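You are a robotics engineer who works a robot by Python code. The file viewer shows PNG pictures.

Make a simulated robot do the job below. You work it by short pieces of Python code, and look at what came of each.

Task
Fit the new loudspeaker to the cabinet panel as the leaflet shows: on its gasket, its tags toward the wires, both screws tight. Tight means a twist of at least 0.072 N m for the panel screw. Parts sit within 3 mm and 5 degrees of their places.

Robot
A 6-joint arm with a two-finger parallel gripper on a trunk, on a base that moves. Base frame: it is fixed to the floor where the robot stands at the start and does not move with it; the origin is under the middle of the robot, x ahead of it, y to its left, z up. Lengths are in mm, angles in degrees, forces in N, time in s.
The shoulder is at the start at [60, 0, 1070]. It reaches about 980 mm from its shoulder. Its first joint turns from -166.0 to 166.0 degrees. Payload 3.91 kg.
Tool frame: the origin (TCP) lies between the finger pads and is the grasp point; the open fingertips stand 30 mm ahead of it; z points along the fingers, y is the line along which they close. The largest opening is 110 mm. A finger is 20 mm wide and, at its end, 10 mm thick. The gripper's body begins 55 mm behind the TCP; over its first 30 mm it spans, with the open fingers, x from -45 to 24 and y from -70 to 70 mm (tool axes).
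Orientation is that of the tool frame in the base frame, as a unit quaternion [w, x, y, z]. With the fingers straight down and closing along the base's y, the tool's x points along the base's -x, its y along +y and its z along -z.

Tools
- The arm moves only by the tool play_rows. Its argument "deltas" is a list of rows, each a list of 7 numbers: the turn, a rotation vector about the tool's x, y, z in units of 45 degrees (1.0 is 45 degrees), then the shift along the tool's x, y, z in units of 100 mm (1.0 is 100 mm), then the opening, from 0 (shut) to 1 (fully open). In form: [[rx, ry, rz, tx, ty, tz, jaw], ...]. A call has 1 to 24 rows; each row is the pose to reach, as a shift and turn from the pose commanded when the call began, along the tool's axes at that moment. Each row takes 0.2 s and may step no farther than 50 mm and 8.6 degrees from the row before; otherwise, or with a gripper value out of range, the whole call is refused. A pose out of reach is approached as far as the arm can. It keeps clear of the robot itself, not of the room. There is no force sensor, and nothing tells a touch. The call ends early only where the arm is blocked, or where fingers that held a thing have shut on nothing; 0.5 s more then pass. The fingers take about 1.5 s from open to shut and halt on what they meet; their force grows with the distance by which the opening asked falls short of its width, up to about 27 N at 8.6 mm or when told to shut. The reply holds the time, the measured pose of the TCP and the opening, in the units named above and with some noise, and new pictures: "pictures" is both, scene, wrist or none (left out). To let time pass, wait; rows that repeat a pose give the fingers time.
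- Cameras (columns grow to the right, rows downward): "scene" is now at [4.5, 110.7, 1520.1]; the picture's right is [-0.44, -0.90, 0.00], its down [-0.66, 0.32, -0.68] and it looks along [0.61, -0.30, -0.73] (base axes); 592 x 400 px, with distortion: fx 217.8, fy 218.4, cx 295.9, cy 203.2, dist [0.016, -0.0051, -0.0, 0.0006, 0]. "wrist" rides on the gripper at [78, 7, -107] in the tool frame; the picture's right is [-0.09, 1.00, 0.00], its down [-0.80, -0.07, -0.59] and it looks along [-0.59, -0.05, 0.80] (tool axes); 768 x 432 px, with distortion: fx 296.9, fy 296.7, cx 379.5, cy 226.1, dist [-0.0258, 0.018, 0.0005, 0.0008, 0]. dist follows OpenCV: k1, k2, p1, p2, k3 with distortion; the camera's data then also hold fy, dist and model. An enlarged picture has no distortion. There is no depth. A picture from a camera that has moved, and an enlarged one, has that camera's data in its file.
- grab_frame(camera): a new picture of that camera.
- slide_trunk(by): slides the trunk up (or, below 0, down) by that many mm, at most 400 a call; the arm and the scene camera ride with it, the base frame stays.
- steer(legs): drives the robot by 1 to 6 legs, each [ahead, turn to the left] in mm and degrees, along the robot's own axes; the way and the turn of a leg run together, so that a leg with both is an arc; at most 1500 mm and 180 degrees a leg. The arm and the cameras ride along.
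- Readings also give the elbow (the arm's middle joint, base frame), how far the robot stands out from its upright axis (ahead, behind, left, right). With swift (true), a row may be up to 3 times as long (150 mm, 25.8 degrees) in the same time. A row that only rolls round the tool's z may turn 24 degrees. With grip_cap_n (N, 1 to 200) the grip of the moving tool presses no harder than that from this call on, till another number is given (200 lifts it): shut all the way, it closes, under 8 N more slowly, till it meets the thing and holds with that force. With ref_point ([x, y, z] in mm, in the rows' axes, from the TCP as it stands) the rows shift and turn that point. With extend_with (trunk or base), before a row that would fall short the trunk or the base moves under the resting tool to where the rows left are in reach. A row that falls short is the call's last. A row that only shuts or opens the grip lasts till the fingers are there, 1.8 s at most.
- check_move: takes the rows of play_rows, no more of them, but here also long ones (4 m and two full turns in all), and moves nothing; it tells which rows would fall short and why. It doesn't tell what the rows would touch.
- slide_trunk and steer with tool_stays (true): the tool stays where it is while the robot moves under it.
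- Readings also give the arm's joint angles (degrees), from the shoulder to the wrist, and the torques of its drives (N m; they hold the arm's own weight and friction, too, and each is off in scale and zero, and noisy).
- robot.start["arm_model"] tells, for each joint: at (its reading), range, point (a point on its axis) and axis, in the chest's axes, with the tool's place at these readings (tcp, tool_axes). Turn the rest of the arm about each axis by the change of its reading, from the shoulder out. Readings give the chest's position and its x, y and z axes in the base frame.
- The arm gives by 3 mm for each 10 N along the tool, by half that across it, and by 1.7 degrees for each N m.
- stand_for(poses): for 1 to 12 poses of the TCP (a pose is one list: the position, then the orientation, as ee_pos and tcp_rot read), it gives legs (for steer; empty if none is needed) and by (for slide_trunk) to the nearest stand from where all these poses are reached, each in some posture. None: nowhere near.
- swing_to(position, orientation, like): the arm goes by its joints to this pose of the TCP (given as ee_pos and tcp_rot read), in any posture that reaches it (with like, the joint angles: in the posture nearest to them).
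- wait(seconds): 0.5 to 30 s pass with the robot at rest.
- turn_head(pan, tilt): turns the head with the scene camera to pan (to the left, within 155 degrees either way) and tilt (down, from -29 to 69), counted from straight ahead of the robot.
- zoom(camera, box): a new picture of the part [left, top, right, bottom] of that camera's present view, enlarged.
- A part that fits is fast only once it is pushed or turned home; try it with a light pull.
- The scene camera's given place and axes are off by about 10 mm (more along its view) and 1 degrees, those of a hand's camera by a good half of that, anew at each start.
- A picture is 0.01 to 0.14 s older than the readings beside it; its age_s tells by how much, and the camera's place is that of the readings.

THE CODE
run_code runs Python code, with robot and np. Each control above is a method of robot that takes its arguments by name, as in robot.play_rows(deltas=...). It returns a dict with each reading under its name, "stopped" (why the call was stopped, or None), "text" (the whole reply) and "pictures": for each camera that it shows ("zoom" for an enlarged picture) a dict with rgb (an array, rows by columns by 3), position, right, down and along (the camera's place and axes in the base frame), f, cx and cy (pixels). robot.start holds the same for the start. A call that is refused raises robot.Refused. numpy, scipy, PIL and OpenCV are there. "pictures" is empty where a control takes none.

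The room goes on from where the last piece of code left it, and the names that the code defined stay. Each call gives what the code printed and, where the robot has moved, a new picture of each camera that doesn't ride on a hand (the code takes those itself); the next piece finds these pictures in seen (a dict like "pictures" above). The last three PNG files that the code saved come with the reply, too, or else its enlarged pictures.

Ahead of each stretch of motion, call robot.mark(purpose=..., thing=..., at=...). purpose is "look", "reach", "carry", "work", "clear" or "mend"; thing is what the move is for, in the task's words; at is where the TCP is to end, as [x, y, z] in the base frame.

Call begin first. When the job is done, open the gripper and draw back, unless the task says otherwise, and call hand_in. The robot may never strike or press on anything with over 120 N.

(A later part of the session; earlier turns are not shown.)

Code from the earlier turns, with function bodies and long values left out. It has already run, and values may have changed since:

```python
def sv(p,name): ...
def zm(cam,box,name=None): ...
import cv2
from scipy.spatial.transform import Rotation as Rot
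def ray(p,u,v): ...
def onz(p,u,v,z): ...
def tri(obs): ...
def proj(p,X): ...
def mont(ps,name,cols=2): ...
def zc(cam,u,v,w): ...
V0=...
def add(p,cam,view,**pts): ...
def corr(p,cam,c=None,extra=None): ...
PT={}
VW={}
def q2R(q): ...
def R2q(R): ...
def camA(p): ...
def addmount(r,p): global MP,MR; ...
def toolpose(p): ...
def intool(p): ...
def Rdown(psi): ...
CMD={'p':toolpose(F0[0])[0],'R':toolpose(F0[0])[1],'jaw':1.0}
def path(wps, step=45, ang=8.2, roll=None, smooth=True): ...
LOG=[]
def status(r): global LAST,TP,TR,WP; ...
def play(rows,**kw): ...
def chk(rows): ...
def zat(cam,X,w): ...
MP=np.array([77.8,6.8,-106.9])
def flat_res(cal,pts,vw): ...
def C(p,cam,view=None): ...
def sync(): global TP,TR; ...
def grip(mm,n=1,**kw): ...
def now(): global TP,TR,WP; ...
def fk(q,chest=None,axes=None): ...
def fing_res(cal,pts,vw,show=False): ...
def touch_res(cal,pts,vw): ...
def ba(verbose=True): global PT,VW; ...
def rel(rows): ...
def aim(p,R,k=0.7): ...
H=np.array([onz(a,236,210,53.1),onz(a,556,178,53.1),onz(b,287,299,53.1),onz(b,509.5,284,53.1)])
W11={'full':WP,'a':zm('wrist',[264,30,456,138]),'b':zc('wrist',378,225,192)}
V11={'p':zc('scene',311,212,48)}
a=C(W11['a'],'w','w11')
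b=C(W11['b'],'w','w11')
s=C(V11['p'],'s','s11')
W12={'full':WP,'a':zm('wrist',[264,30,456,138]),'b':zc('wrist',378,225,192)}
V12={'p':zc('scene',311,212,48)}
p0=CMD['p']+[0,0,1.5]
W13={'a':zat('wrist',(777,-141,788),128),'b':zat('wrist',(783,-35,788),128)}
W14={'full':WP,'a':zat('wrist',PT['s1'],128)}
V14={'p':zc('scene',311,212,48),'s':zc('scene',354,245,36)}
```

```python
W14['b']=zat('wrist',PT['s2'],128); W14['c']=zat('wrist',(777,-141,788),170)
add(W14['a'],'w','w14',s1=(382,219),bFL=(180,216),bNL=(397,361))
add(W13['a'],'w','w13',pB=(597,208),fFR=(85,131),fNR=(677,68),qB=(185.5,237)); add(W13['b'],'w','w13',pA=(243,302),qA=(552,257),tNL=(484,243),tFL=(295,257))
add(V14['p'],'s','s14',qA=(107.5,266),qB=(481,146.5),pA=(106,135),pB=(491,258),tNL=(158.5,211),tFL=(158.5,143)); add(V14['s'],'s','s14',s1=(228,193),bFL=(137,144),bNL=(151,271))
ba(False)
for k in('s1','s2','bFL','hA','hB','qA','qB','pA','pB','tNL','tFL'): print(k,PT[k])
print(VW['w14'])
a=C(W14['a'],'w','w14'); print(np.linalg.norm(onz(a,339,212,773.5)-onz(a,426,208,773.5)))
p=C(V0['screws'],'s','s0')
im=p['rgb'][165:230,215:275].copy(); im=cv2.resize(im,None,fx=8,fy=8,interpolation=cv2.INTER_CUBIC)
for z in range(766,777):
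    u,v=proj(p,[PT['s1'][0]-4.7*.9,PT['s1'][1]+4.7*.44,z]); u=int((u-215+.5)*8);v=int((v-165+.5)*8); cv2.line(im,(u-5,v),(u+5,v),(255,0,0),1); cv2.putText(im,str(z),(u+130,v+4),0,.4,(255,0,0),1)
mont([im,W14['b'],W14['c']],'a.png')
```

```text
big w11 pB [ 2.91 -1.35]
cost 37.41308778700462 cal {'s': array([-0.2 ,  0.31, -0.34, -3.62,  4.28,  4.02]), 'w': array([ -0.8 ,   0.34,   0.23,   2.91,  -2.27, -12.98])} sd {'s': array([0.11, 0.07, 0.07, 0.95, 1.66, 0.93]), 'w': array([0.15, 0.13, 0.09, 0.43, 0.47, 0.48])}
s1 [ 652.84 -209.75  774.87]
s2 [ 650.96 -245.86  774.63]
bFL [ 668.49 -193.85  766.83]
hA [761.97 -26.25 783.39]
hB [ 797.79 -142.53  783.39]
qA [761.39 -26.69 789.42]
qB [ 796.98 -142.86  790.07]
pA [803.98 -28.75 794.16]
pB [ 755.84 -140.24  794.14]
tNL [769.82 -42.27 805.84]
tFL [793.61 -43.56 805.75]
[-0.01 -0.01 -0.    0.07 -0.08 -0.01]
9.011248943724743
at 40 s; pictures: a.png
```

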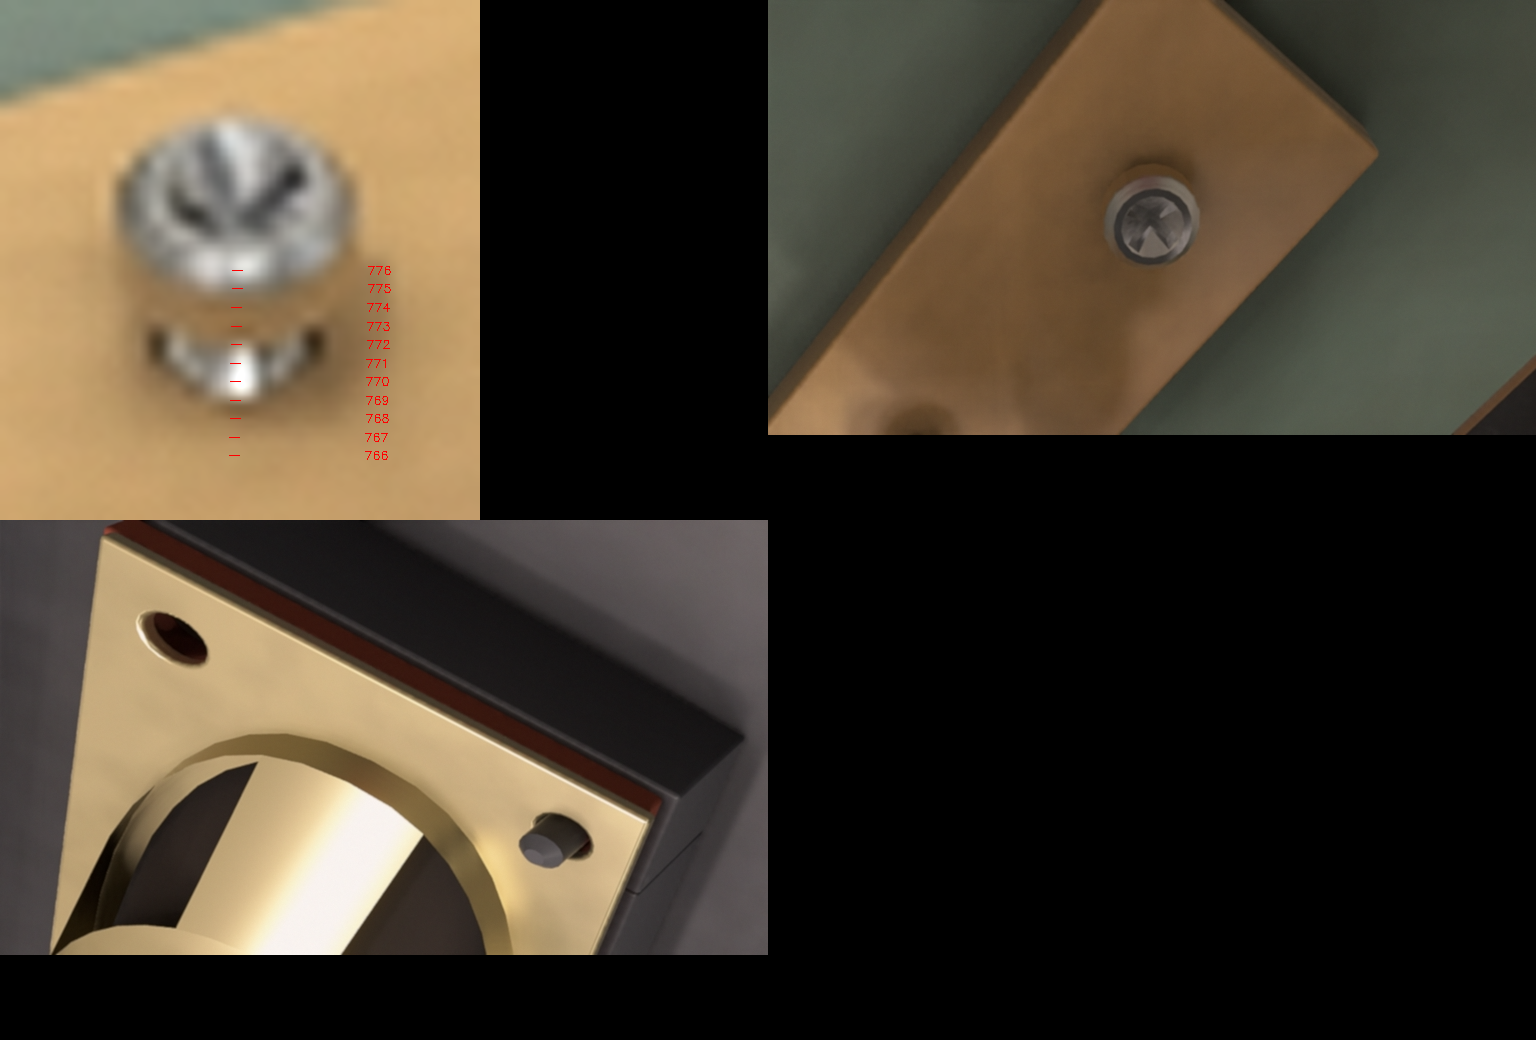

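```python
p,R=aim((652.8,-209.7,800.4),Rdown(310),k=.8)
play(path([(p,R,16)],step=8))
W15={'a':zc('wrist',376,200,128)}
V15={'s':zc('scene',354,245,36)}
mont([W15['a'],V15['s']],'a.png')
```

```text
t 41.7 stop None ee [652.8, -209.0, 800.9] cam-ee [ 652.22 -209.4   799.79] err [-0.03  0.94 -0.67] rot err [ 0.33 -0.18  0.15] grip 15.9
   q [-33.8, 35.7, 0.0, 141.6, -2.4, 2.7, -129.0] tau [1.23, -10.78, 0.4, -2.79, -0.14, -0.05, 0.22] chest [283.1, -167.9, 1069.9]
at 42 s; pictures: scene, a.png
```

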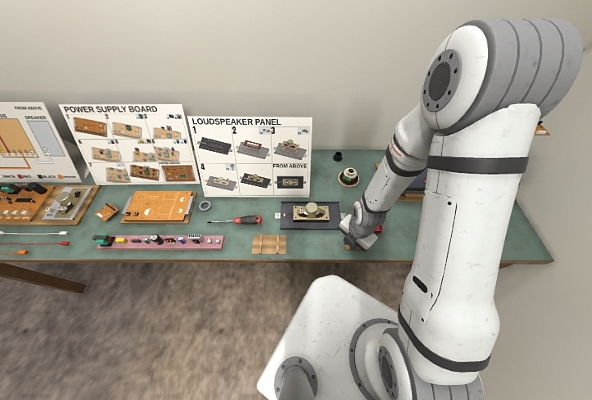

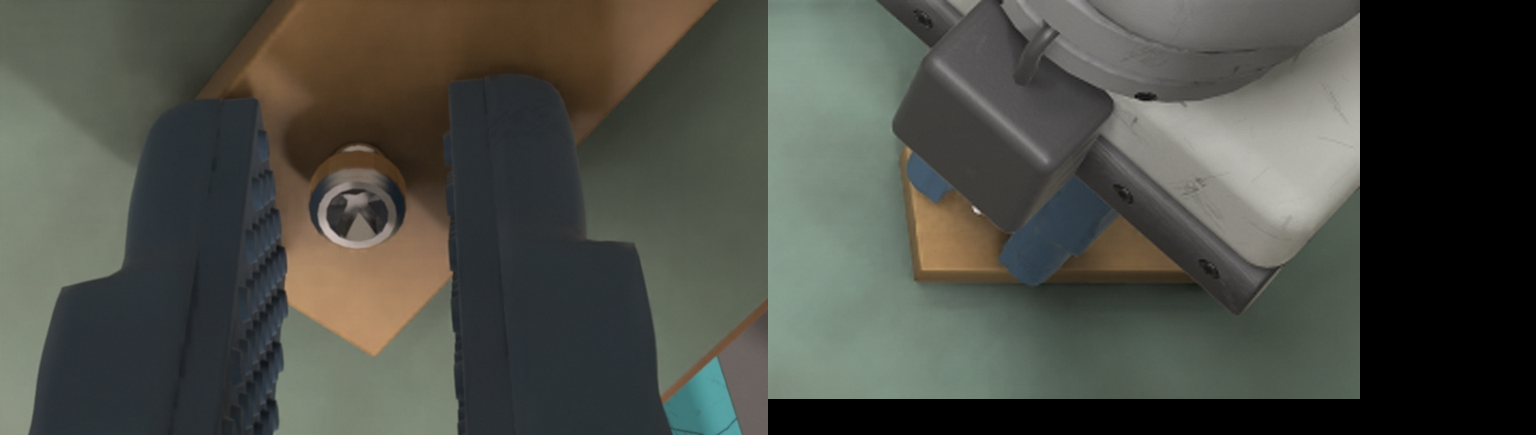

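```python
a=corr(intool(W15['a']),'w'); zt=TP[2]-774.85
h=onz(a,358,216,zt); print(h, TR.T@(PT['s1']-TP), onz(corr(W15['a'],'w'),375,356,766.8)-PT['bNL'])
p=CMD['p']+TR@np.array([h[0],h[1],0])
play([(p,CMD['R'],CMD['jaw']),(p,CMD['R'],0)],grip_cap_n=18)
W16={'a':zc('wrist',376,200,128)}
mont([W15['a'],W16['a']],'a.png')
```

```text
[-0.8  -0.64 24.94] [ 0.63 -0.25 24.92] [-0.23  1.07  0.07]
t 42.8 stop None ee [651.4, -208.7, 800.4] cam-ee [ 652.36 -208.98  799.03] err [ 0.13  0.34 -1.43] rot err [ 0.42 -0.14  0.22] grip 8.1
   q [-34.0, 35.7, 0.0, 141.5, -2.4, 2.7, -128.9] tau [1.26, -10.57, 0.69, -2.72, -0.04, 0.07, 0.08] chest [283.0, -167.9, 1069.9]
at 43 s; pictures: scene, a.png
```

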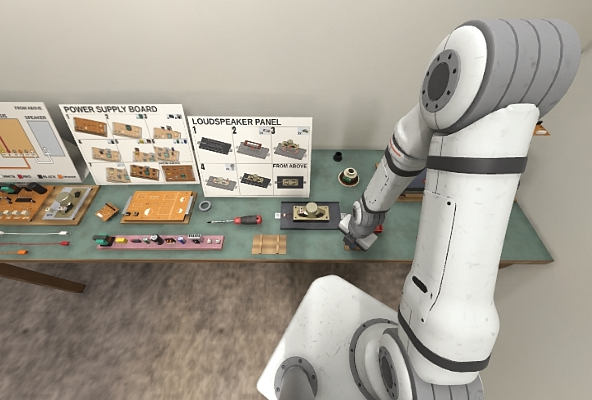

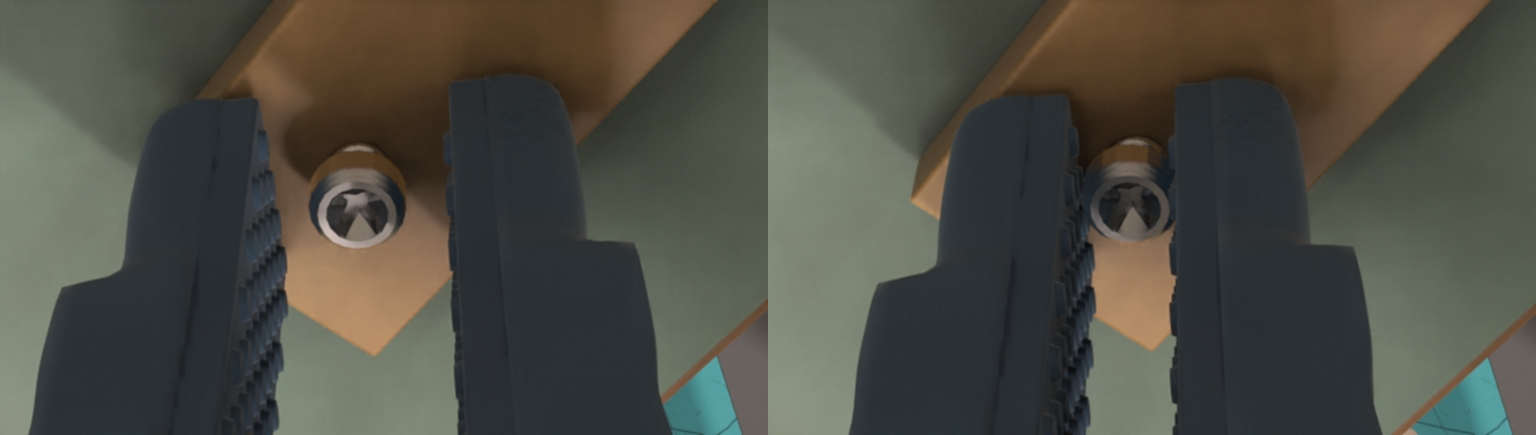

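```python
HB=np.array([797.6,-142.6]); HA=np.array([761.8,-26.4])
robot.mark(purpose='carry',thing='panel screw',at=[797.6,-142.6,824])
p0=CMD['p']; p,R=aim((*HB,833),Rdown(341.5),k=.8)
rows=[(p0+[0,0,5],CMD['R'],0)]+path([(p0+[0,0,25],None,None),((690,-195,850),Rdown(318),None),((785,-150,850),Rdown(339),None),(p,R,None)],step=30)
play(rows)
W17={'full':WP,'a':zc('wrist',376,196,128),'b':zc('wrist',410,200,256)}
V17={'p':zat('scene',(*HB,797),36)}
mont(list(W17.values())+[V17['p']],'a.png')
```

```text
t 45.3 stop None ee [796.6, -141.4, 833.6] cam-ee [ 797.   -142.63  833.63] err [-0.5   0.24 -0.51] rot err [ 0.14 -0.08 -0.15] grip 8.0
   q [-42.6, 38.6, 0.0, 116.7, -0.4, 24.7, -153.3] tau [1.71, -14.02, 0.63, -6.28, -0.01, -0.11, 0.1] chest [283.1, -167.9, 1069.9]
at 45 s; pictures: scene, a.png
```

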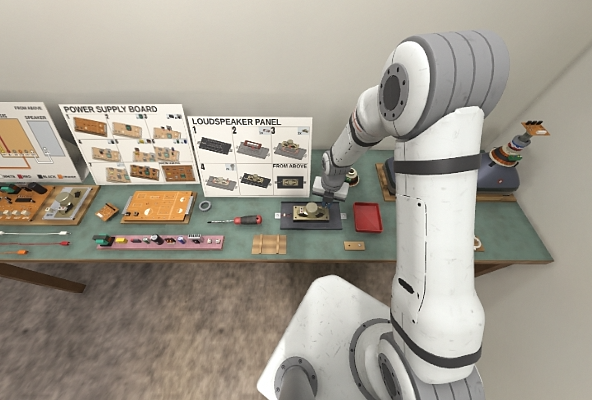

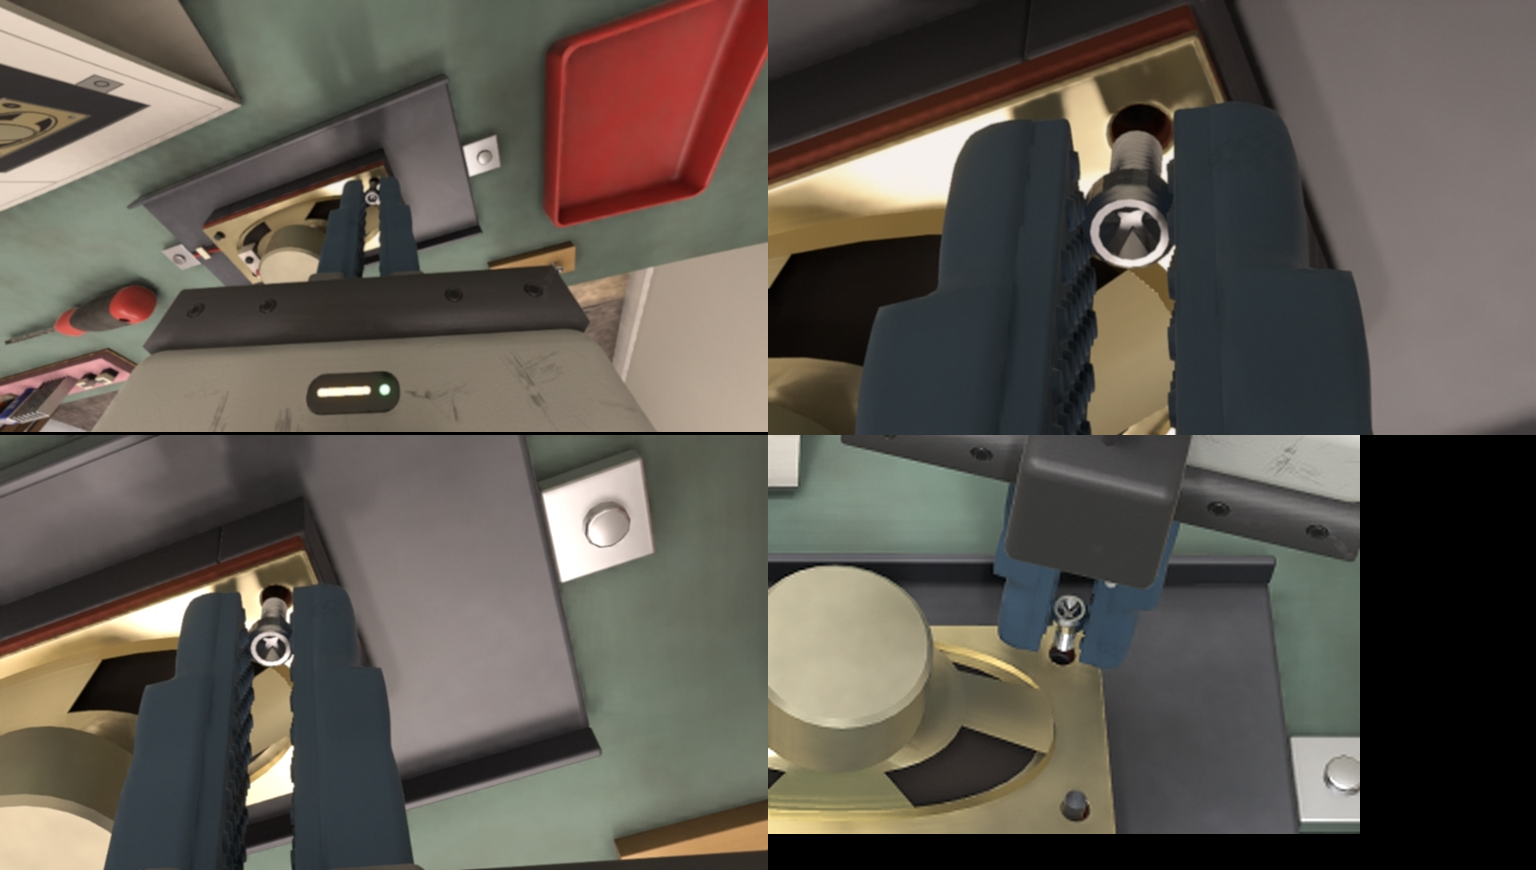

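```python
def crop(p,u,v,hw,s,marks=(),gamma=1.0,grid=10):
    im=cv2.copyMakeBorder(p['rgb'],200,200,200,200,cv2.BORDER_CONSTANT)[200+v-hw:200+v+hw,200+u-hw:200+u+hw]
    im=cv2.resize(im,None,fx=s,fy=s,interpolation=cv2.INTER_CUBIC); im=(255*(im/255.)**gamma).astype(np.uint8)
    f=lambda a,b:(int((a-u+hw+.5)*s),int((b-v+hw+.5)*s))
    for a in range((u-hw)//grid*grid+grid,u+hw,grid): x=f(a,0)[0]; cv2.line(im,(x,0),(x,8),(0,255,0),1); cv2.putText(im,str(a),(x-12,20),0,.35,(0,255,0),1)
    for b in range((v-hw)//grid*grid+grid,v+hw,grid): y=f(0,b)[1]; cv2.line(im,(0,y),(8,y),(0,255,0),1); cv2.putText(im,str(b),(10,y+4),0,.35,(0,255,0),1)
    for m in marks: cv2.circle(im,f(*m),1,(255,0,255),-1)
    return im
def circ(p,c,r,n=24): return [proj(p,np.array(c)+[r*np.cos(t),r*np.sin(t),0]) for t in np.linspace(0,2*np.pi,n,endpoint=False)]
a=corr(W17['a'],'w');s=corr(V17['p'],'s')
hd,e=tri([(a,361,232),(s,302,172)]); ho,e2=tri([(a,371,130),(s,294.5,218)]); print(hd,e,ho,e2,hd-ho)
tp=hd-[0,0,14.5]
mont([crop(a,366,185,90,4,circ(a,hd,3.6)+circ(a,tp,2.5)+circ(a,ho,3.4),.7,20),crop(s,298,195,45,8,circ(s,hd,3.6)+circ(s,tp,2.5)+circ(s,ho,3.4),.7)],'a.png')
```

```text
[ 797.82 -142.54  809.76] [0.24, 0.24] [ 797.16 -143.18  789.68] [0.21, 0.21] [ 0.66  0.64 20.08]
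at 45 s; pictures: a.png
```

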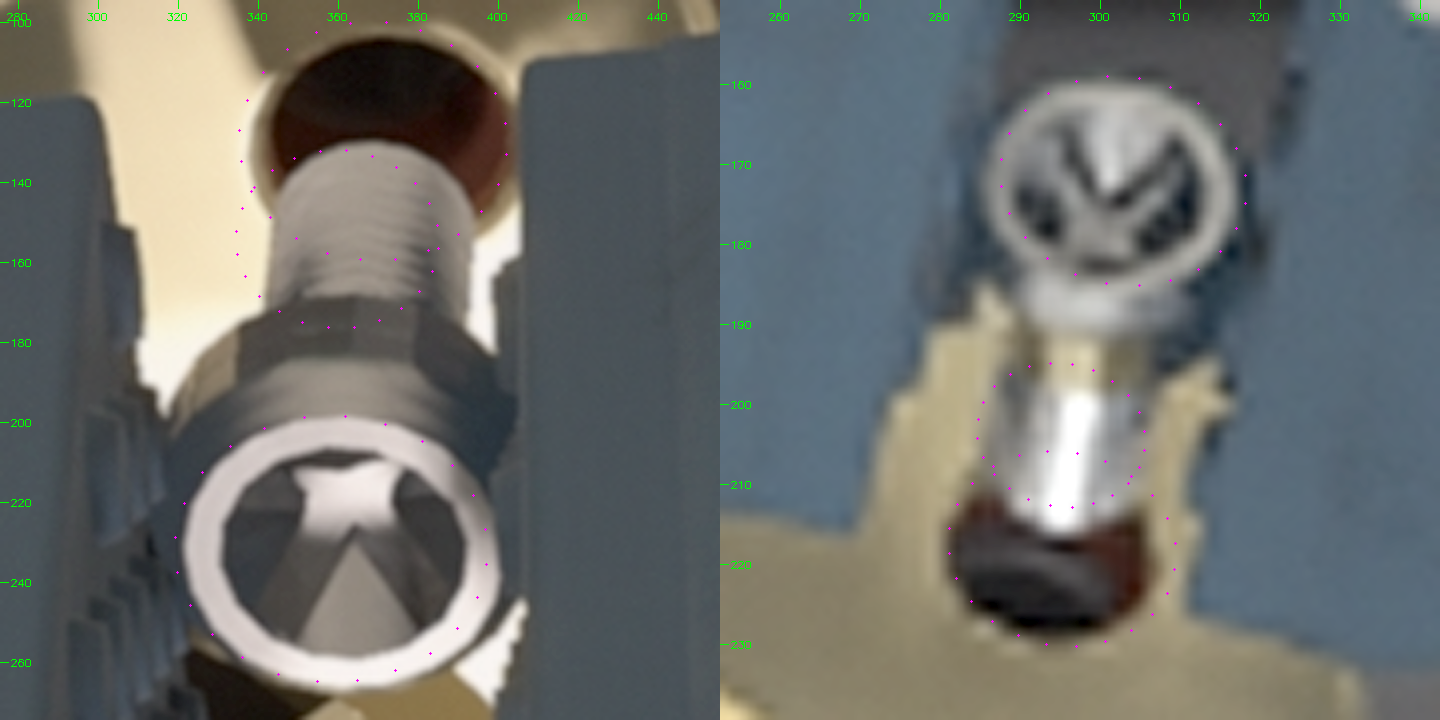

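```python
tp,e=tri([(a,368,151),(s,296.5,207.5)]); print(tp,tp-ho,tp-hd)
p0=CMD['p']
play([(p0+[0.2,0,-dz],CMD['R'],0) for dz in (2,4.5,7,9,11,12.5)])
W18={'a':zc('wrist',376,196,128)}
V18={'p':zat('scene',(*HB,797),36)}
mont(list(W18.values())+[V18['p']],'a.png')
```

```text
[ 797.38 -143.05  794.26] [0.22 0.13 4.58] [ -0.43  -0.51 -15.5 ]
t 46.9 stop None ee [796.5, -142.0, 822.4] cam-ee [ 797.28 -142.77  822.78] err [-0.42  0.1   1.13] rot err [ 0.3  -0.03 -0.27] grip 8.0
   q [-42.6, 40.1, 0.0, 116.4, -0.3, 23.5, -153.4] tau [1.49, -13.49, 0.54, -8.05, -0.1, -0.56, 0.15] chest [282.8, -167.8, 1069.9]
at 47 s; pictures: scene, a.png
```

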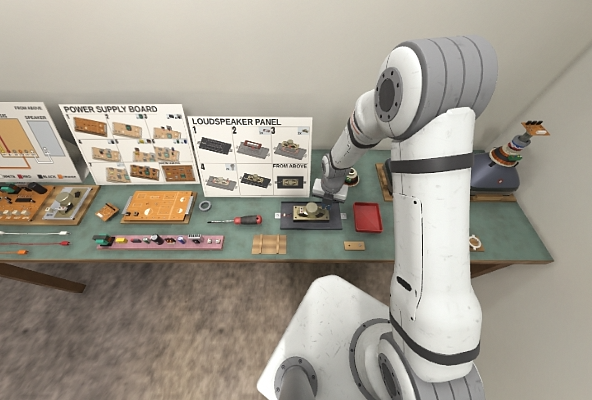

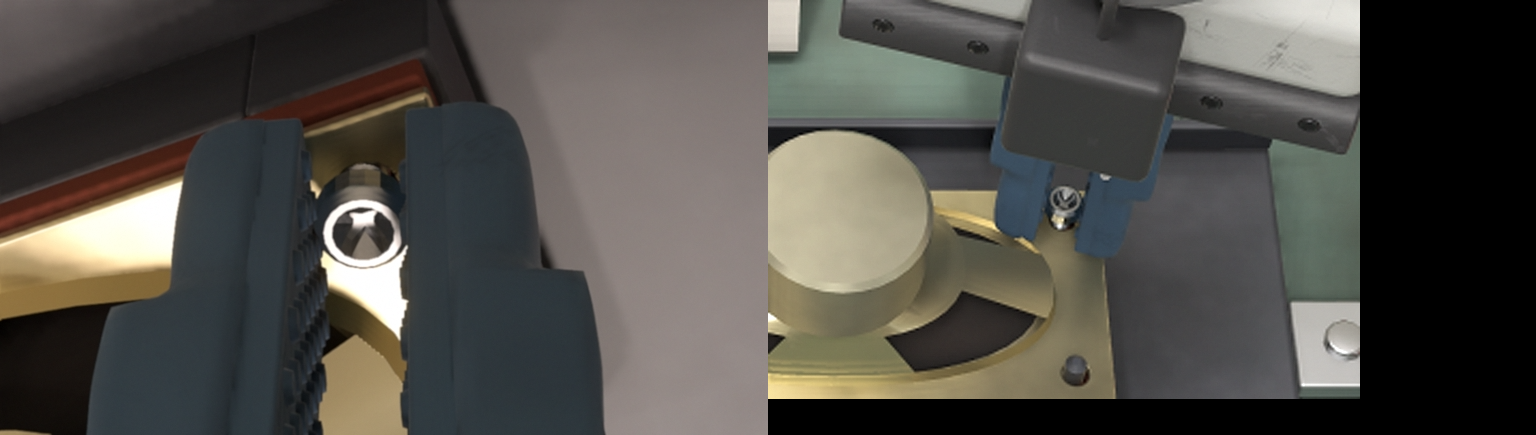

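```python
a=corr(W18['a'],'w');s=corr(V18['p'],'s')
print(tri([(a,363,233),(s,298,200)]))
c=C(W14['c'],'w','w14')
print(onz(c,173,118,789.5),onz(c,650,301,789.5))
for (u,v1,v2) in [(275,213,234),(340,226,248)]:
    b=onz(c,u,v1,789.5); print(b,[ (h,proj(c,b+[0,0,h])) for h in (2,3,4)])
c2=C(W13['a'],'w','w13'); print([onz(c2,u,v,789.5)[:2]-HB for u,v in[(400,249),(330,262),(290,296),(258,358),(470,268)]])
mont([crop(c,290,235,60,6,grid=20),crop(s,280,215,60,6,grid=20)],'a.png')
```

```text
(array([ 797.17, -142.74,  797.77]), [0.09, 0.09])
[ 797.35 -143.07  789.5 ] [ 746.86 -149.36  789.5 ]
[ 786.61 -136.12  789.5 ] [(2, array([262.26, 220.47])), (3, array([255.77, 224.26])), (4, array([249.23, 228.09]))]
[ 780.   -138.67  789.5 ] [(2, array([327.98, 233.54])), (3, array([321.87, 237.38])), (4, array([315.69, 241.25]))]
[array([-21.75,   4.04]), array([-14.49,   4.2 ]), array([-9.8 ,  6.73]), array([-5.23, 12.1 ]), array([-28.51,   6.79])]
at 47 s; pictures: a.png
```

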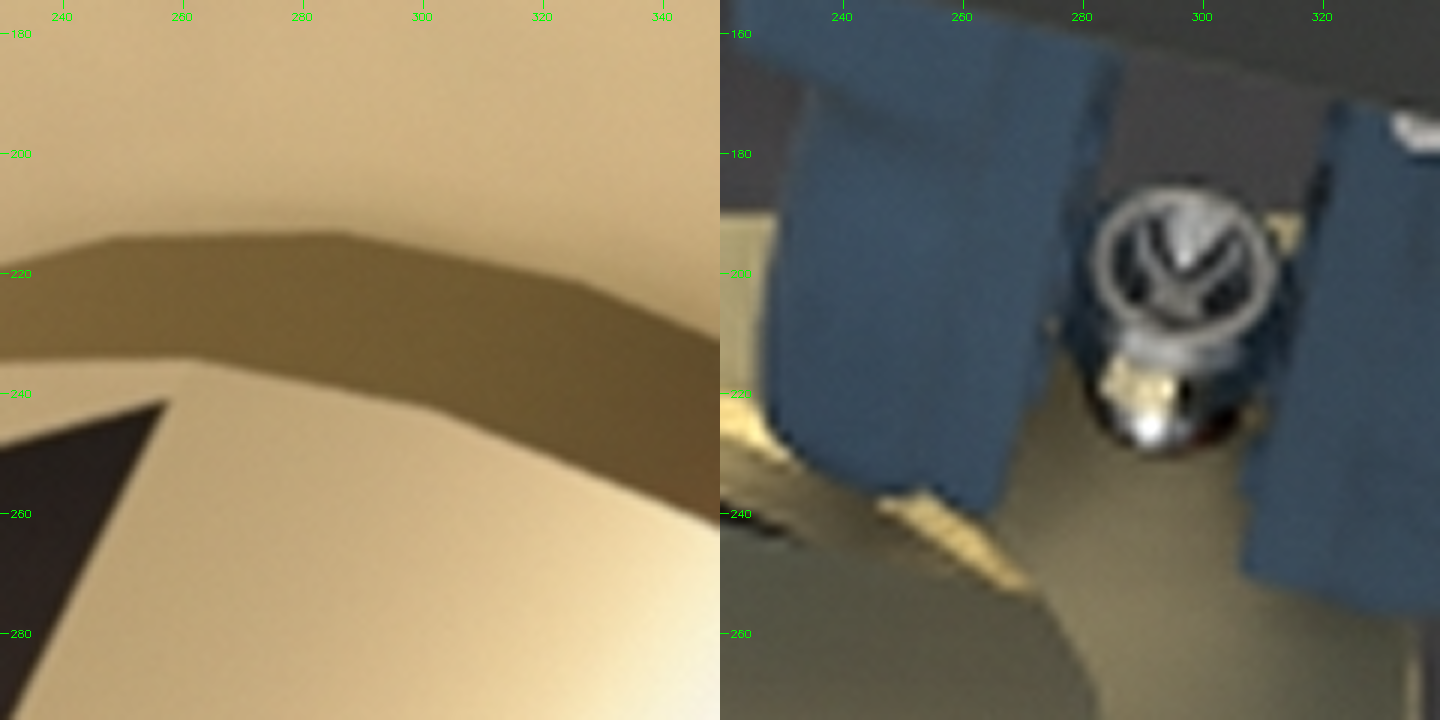

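```python
def Rz(d): return Rot.from_euler('z',d,degrees=True).as_matrix()
robot.mark(purpose='work',thing='panel screw',at=[797.3,-142.7,822])
p0=CMD['p']+[-0.3,0,0]
play([(p0,Rz(-d)@CMD['R'],0) for d in (8,16,24,32,40,47)])
W19={'a':zc('wrist',376,196,128)}
V19={'p':zat('scene',(*HB,797),36)}
mont(list(W19.values())+[V19['p']],'a.png')
```

```text
t 48.5 stop None ee [796.8, -142.0, 822.3] cam-ee [ 797.15 -141.96  821.11] err [-0.25  0.9  -0.53] rot err [ 0.32 -0.13 -0.04] grip 8.0
   q [-42.5, 40.2, 0.0, 116.3, 0.4, 23.7, -107.3] tau [1.54, -13.42, 0.72, -6.39, -0.12, -0.11, 0.12] chest [283.0, -167.9, 1069.9]
at 48 s; pictures: scene, a.png
```

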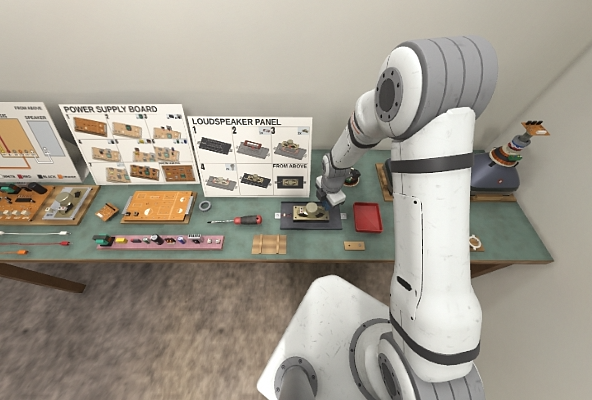

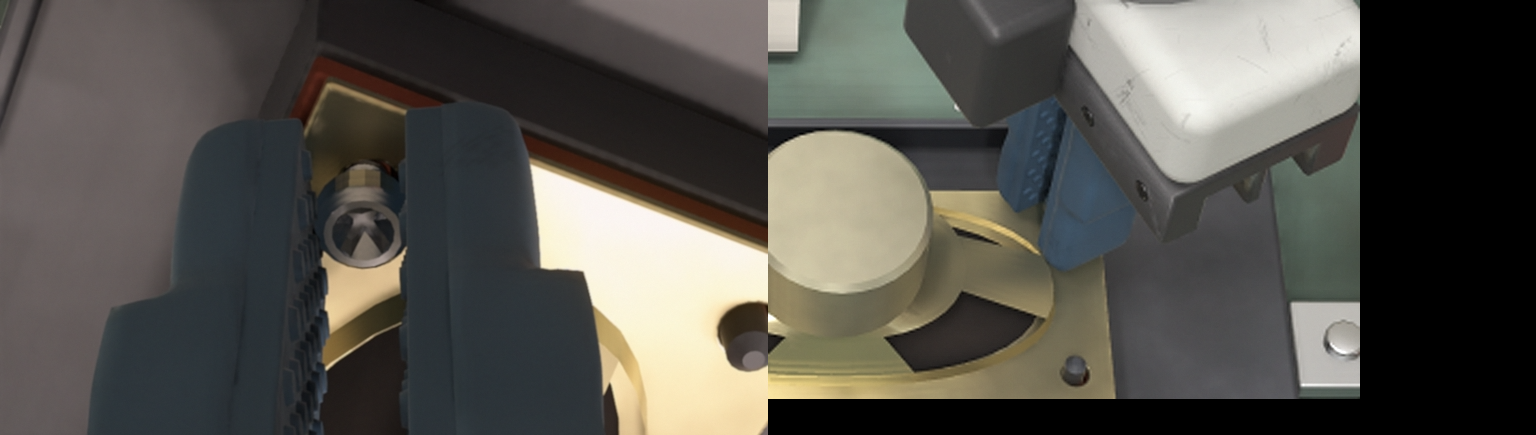

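```python
def shift(p1,p2,u,v,hw=30,sr=30):
    g=lambda p:cv2.GaussianBlur(cv2.cvtColor(p['rgb'],cv2.COLOR_RGB2GRAY),(3,3),0)
    A=cv2.copyMakeBorder(g(p1),99,99,99,99,cv2.BORDER_REPLICATE);B=cv2.copyMakeBorder(g(p2),99,99,99,99,cv2.BORDER_REPLICATE);u+=99;v+=99
    m=cv2.matchTemplate(B[v-hw-sr:v+hw+sr,u-hw-sr:u+hw+sr],A[v-hw:v+hw,u-hw:u+hw],cv2.TM_CCOEFF_NORMED); _,q,_,(x,y)=cv2.minMaxLoc(m)
    f=lambda a,b,c:(a-c)/(2*(a-2*b+c))
    try: return np.array([x-sr+f(*m[y,x-1:x+2]),y-sr+f(*m[y-1:y+2,x]),q])
    except: return np.array([x-sr,y-sr,q])
play([(CMD['p']+[0,0,-dz],CMD['R'],0) for dz in (1,2)])
W20={'a':zc('wrist',376,196,128)}
print(shift(W19['a'],W20['a'],325,70),shift(W19['a'],W20['a'],363,232))
mont([W19['a'],W20['a']],'a.png')
```

```text
t 48.9 stop None ee [796.8, -142.0, 822.3] cam-ee [ 797.14 -141.91  821.1 ] err [-0.25  0.96  1.46] rot err [ 0.32 -0.13  0.04] grip 8.0
   q [-42.5, 40.2, 0.0, 116.3, 0.4, 23.7, -107.4] tau [1.4, -12.83, 0.68, -5.69, -0.1, -0.05, 0.12] chest [282.8, -167.9, 1070.0]
[-1.59  0.66  0.98] [-0.14  0.09  0.99]
at 49 s; pictures: scene, a.png
```

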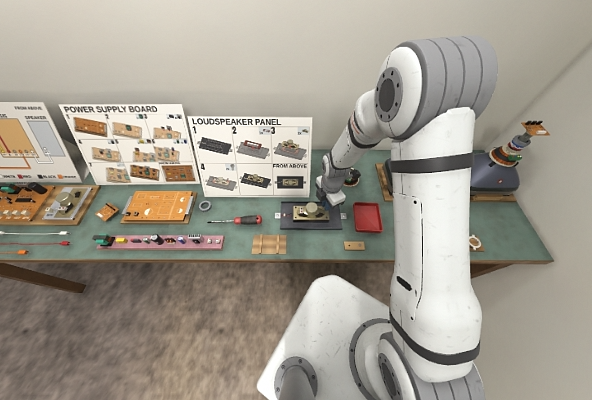

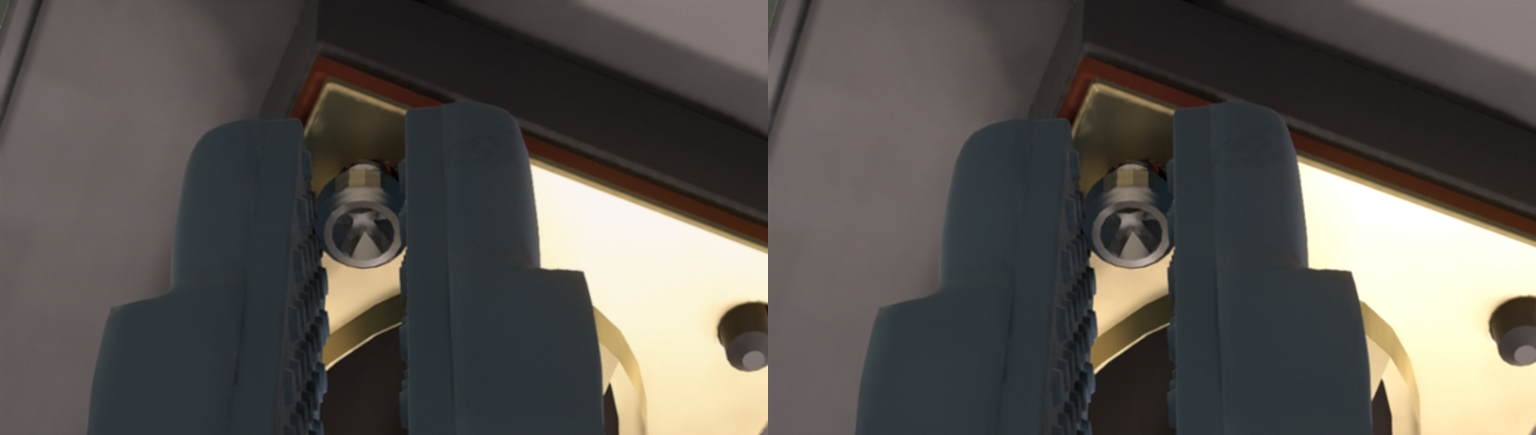

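```python
play([(CMD['p']+[0,0,dz],CMD['R'],0) for dz in (2.5,4.5)])
W21={'a':zc('wrist',376,196,128)}
print(shift(W19['a'],W21['a'],325,70),shift(W19['a'],W21['a'],363,232))
mont([W19['a'],W21['a']],'a.png')
```

```text
t 49.6 stop None ee [796.8, -142.0, 822.3] cam-ee [ 798.19 -142.48  821.9 ] err [ 0.79  0.39 -2.25] rot err [0.25 0.05 0.13] grip 8.0
   q [-42.5, 40.1, 0.0, 116.3, 0.4, 23.8, -107.5] tau [1.65, -16.04, 0.52, -7.7, 0.0, 0.22, 0.06] chest [283.4, -167.9, 1069.7]
[-1.68  0.43  0.99] [-0.22  0.04  0.98]
at 50 s; pictures: scene, a.png
```

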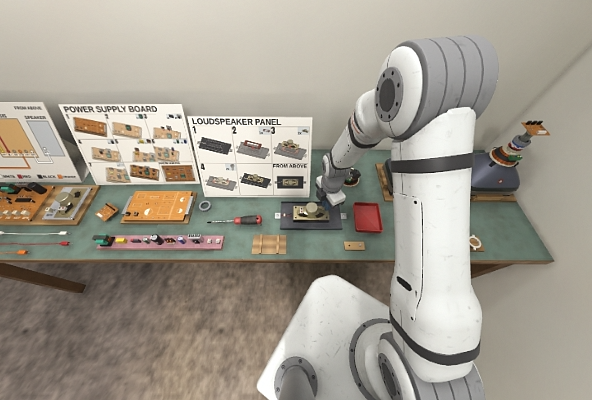

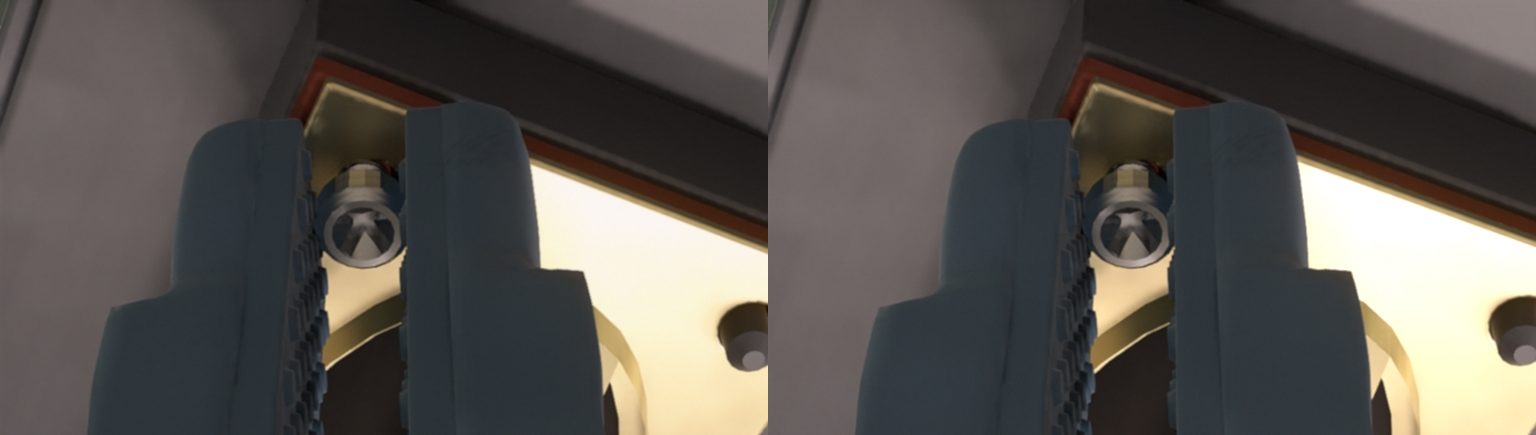

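```python
def status(r):
    global LAST,TP,TR,WP,CP,CR
    LAST=r; WP=robot.grab_frame(camera='wrist')['pictures']['wrist']; CP,CR=toolpose(WP); LOG.append((r,WP))
    f,fR=fk(r['joint angles']); f=f-[-0.7,0.6,0.4]
    TP=(CP+np.array(r['ee_pos'])+f)/3; TR=Rot.from_matrix([CR,q2R(r['tcp_rot']),fR]).mean().as_matrix()
    print('t',r['t'],'stop',r['stopped'],'TP',TP,'ee',np.array(r['ee_pos'])-TP,'cam',CP-TP,'err',TP-CMD['p'],'rot err',np.degrees(Rot.from_matrix(TR@CMD['R'].T).as_rotvec()),'grip',r['grip_width'])
    print('   q',r['joint angles'],'tau',r['joint torques'],'chest',r['chest position'])
robot.mark(purpose='clear',thing='panel screw',at=[797,-142,845])
p0=CMD['p']+[0,0,-1.5]
play([(p0,CMD['R'],0),(p0,CMD['R'],16/110),(p0+[0,0,6],CMD['R'],16/110),(p0+[0,0,20],CMD['R'],16/110)])
W22={'a':zat('wrist',(*HB,797),128)}
robot.mark(purpose='reach',thing='panel screw',at=[651,-246,800])
play(path([((770,-165,850),Rdown(297),None),((670,-232,835),Rdown(308),None),(*aim((651.0,-245.8,812),Rdown(310),.5),None)],step=35))
W23={'a':zc('wrist',376,196,128)}
V23={'p':zat('scene',(*HB,797),36),'s':zc('scene',354,245,36)}
mont([W22['a'],W23['a']]+list(V23.values()),'a.png')
```

```text
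t 51.1 stop None TP [ 798.07 -142.68  842.7 ] ee [0.53 0.68 0.3 ] cam [-0.1   0.48 -0.45] err [0.68 0.19 0.06] rot err [0.33 0.02 0.01] grip 16.4
   q [-42.4, 37.5, 0.0, 116.5, 0.4, 26.3, -107.5] tau [1.77, -13.9, 0.25, -7.03, -0.09, 0.08, 0.09] chest [283.2, -167.9, 1069.9]
t 53.2 stop None TP [ 650.78 -246.28  811.91] ee [-0.08  0.98  0.99] cam [ 0.17  0.09 -1.4 ] err [ 0.12 -0.38 -0.06] rot err [ 0.01  0.1  -0.06] grip 16.4
   q [-27.4, 33.4, 0.0, 141.7, -2.0, 4.9, -135.7] tau [1.65, -10.88, 0.71, -2.73, -0.15, -0.08, 0.19] chest [283.1, -167.9, 1069.9]
at 53 s; pictures: scene, a.png
```

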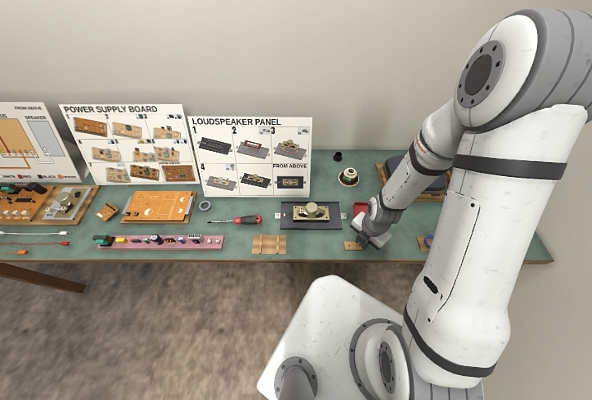

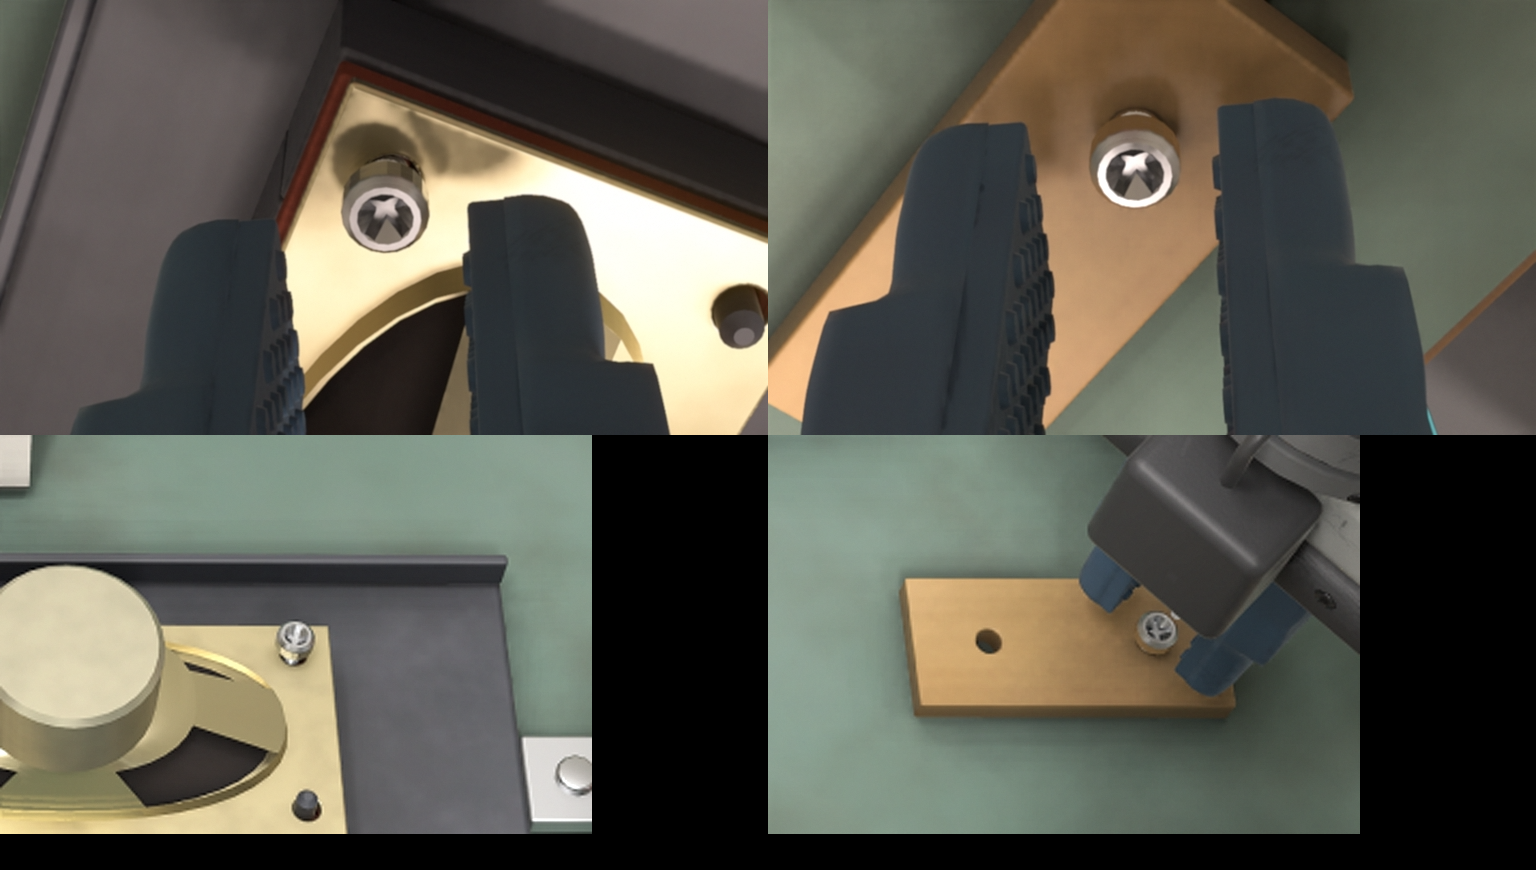

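```python
a=corr(intool(W23['a']),'w'); h=onz(a,367,174,TP[2]-774.85); print(h)
p=CMD['p']+TR@np.array([h[0],h[1],0]); p[2]=800.8
play(path([(p,None,None)],step=6)+[(p,CMD['R'],CMD['jaw']),(p,CMD['R'],0)])
W24={'a':zc('wrist',376,196,128)}
assert 7<LAST['grip_width']<9.5
robot.mark(purpose='carry',thing='panel screw',at=[761.8,-26.4,823])
p0=CMD['p']; p,R=aim((*HA,834),Rdown(336),k=.6)
rows=[(p0+[0,0,5],CMD['R'],0)]+path([(p0+[0,0,25],None,None),((675,-190,852),Rdown(316),None),((715,-70,858),Rdown(329),None),((752,-32,850),Rdown(335),None),(p,R,None)],step=30)
play(rows)
W25={'a':zc('wrist',376,196,128)}
V25={'p':zat('scene',(*HA,797),36)}
mont([W24['a'],WP,W25['a'],V25['p']],'a.png')
```

```text
[-0.79  0.08 37.06]
t 54.6 stop None TP [ 650.11 -245.6   799.04] ee [ 0.09  0.6  -0.24] cam [ 0.5  -0.09  0.05] err [ 0.03 -0.27 -1.76] rot err [-0.    0.13 -0.09] grip 8.2
   q [-27.6, 35.8, 0.0, 141.4, -3.5, 3.0, -134.0] tau [0.91, -9.75, 0.57, -3.6, 0.02, -0.14, 0.12] chest [283.0, -167.9, 1069.9]
t 57.7 stop None TP [760.96 -24.26 834.41] ee [ 0.34  0.66 -0.71] cam [-0.69  0.91  0.61] err [-0.82  1.98 -0.64] rot err [ 0.19 -0.02 -0.13] grip 8.0
   q [-57.6, 38.1, 0.0, 117.6, 0.4, 24.1, -133.9] tau [1.74, -13.41, 0.56, -5.73, -0.03, -0.13, 0.1] chest [282.8, -167.9, 1069.9]
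at 58 s; pictures: scene, a.png
```

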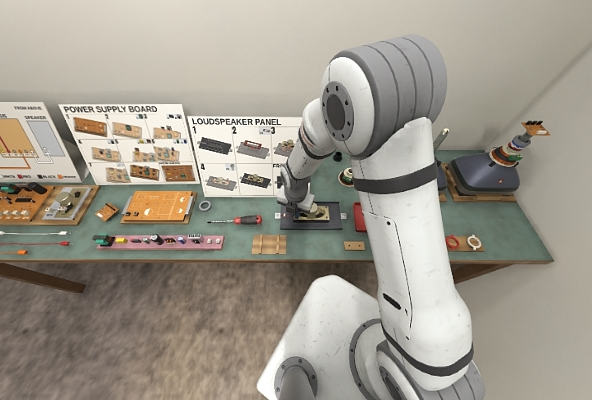

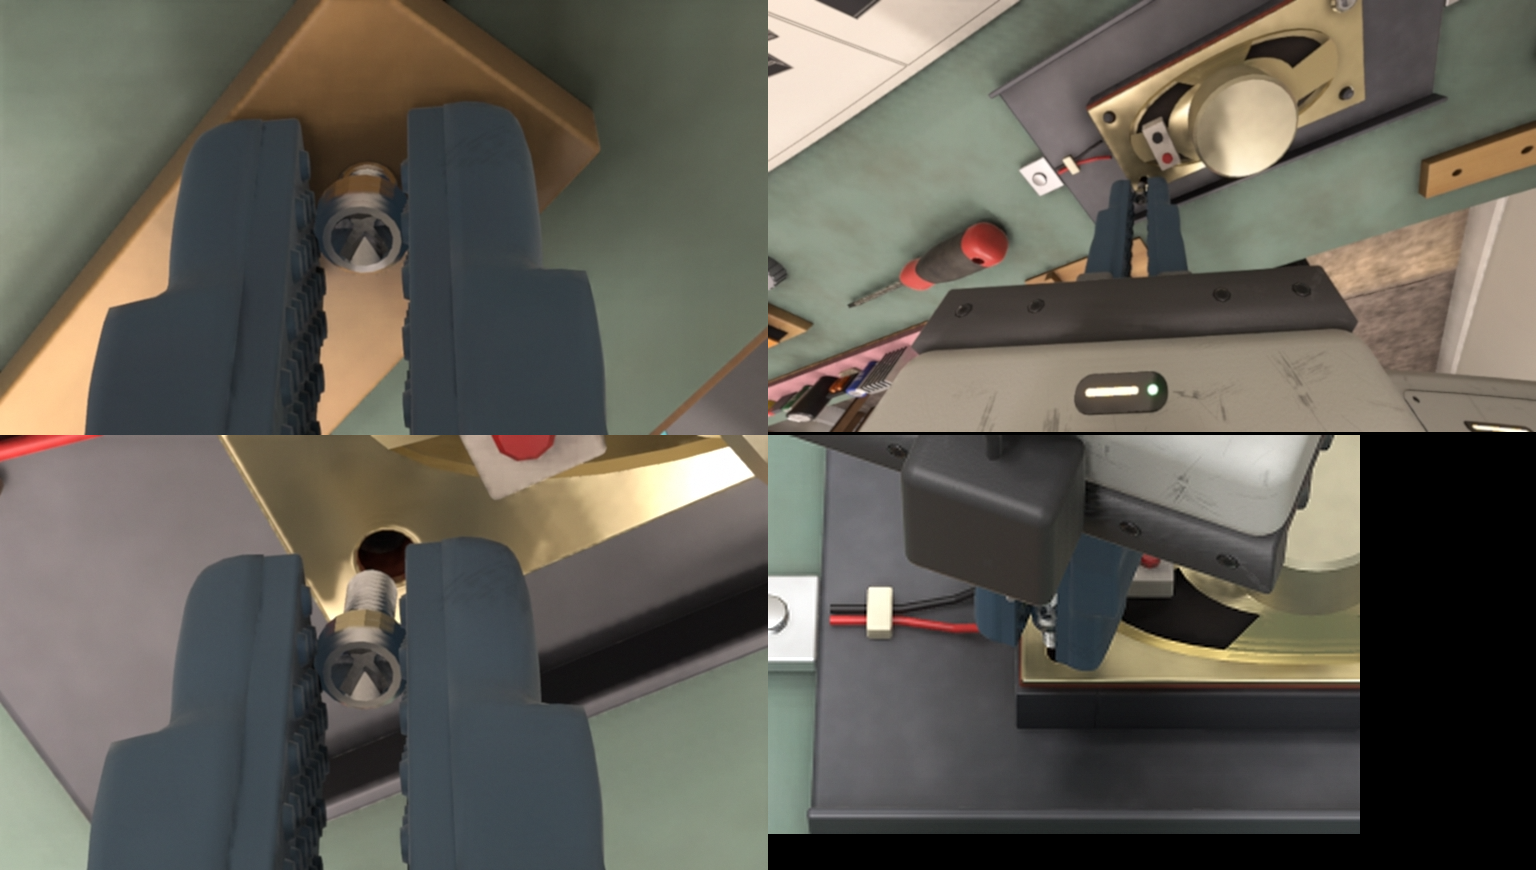

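```python
def Wc(p):  # wrist picture placed at the averaged tool pose
    q=dict(p); A=TR@MR; q.update(position=TP+TR@MP,right=A[:,0],down=A[:,1],along=A[:,2]); return corr(q,'w')
a=Wc(W25['a']); s=corr(V25['p'],'s')
ho=onz(a,384,119,789.6); hd=onz(a,362,238,TP[2]-24); tp=onz(a,371,156,TP[2]-39.5)
print(ho,hd-ho,tp-ho)
W25['sd']=Wc(zm('wrist',[64,205,256,313])); W25['spk']=Wc(zm('wrist',[300,90,460,180]))
mont([crop(a,372,175,95,4,circ(a,hd,3.6)+circ(a,tp,2.5)+circ(a,ho,3.4),.7,20),crop(s,285,195,45,8,circ(s,hd,3.6)+circ(s,tp,2.5)+circ(s,ho,3.4),.7)],'a.png')
mont([W25['sd'],W25['spk']],'b.png')
```

```text
[761.14 -26.26 789.6 ] [-0.08  2.24 20.81] [-0.49  1.73  5.31]
at 58 s; pictures: a.png, b.png
```

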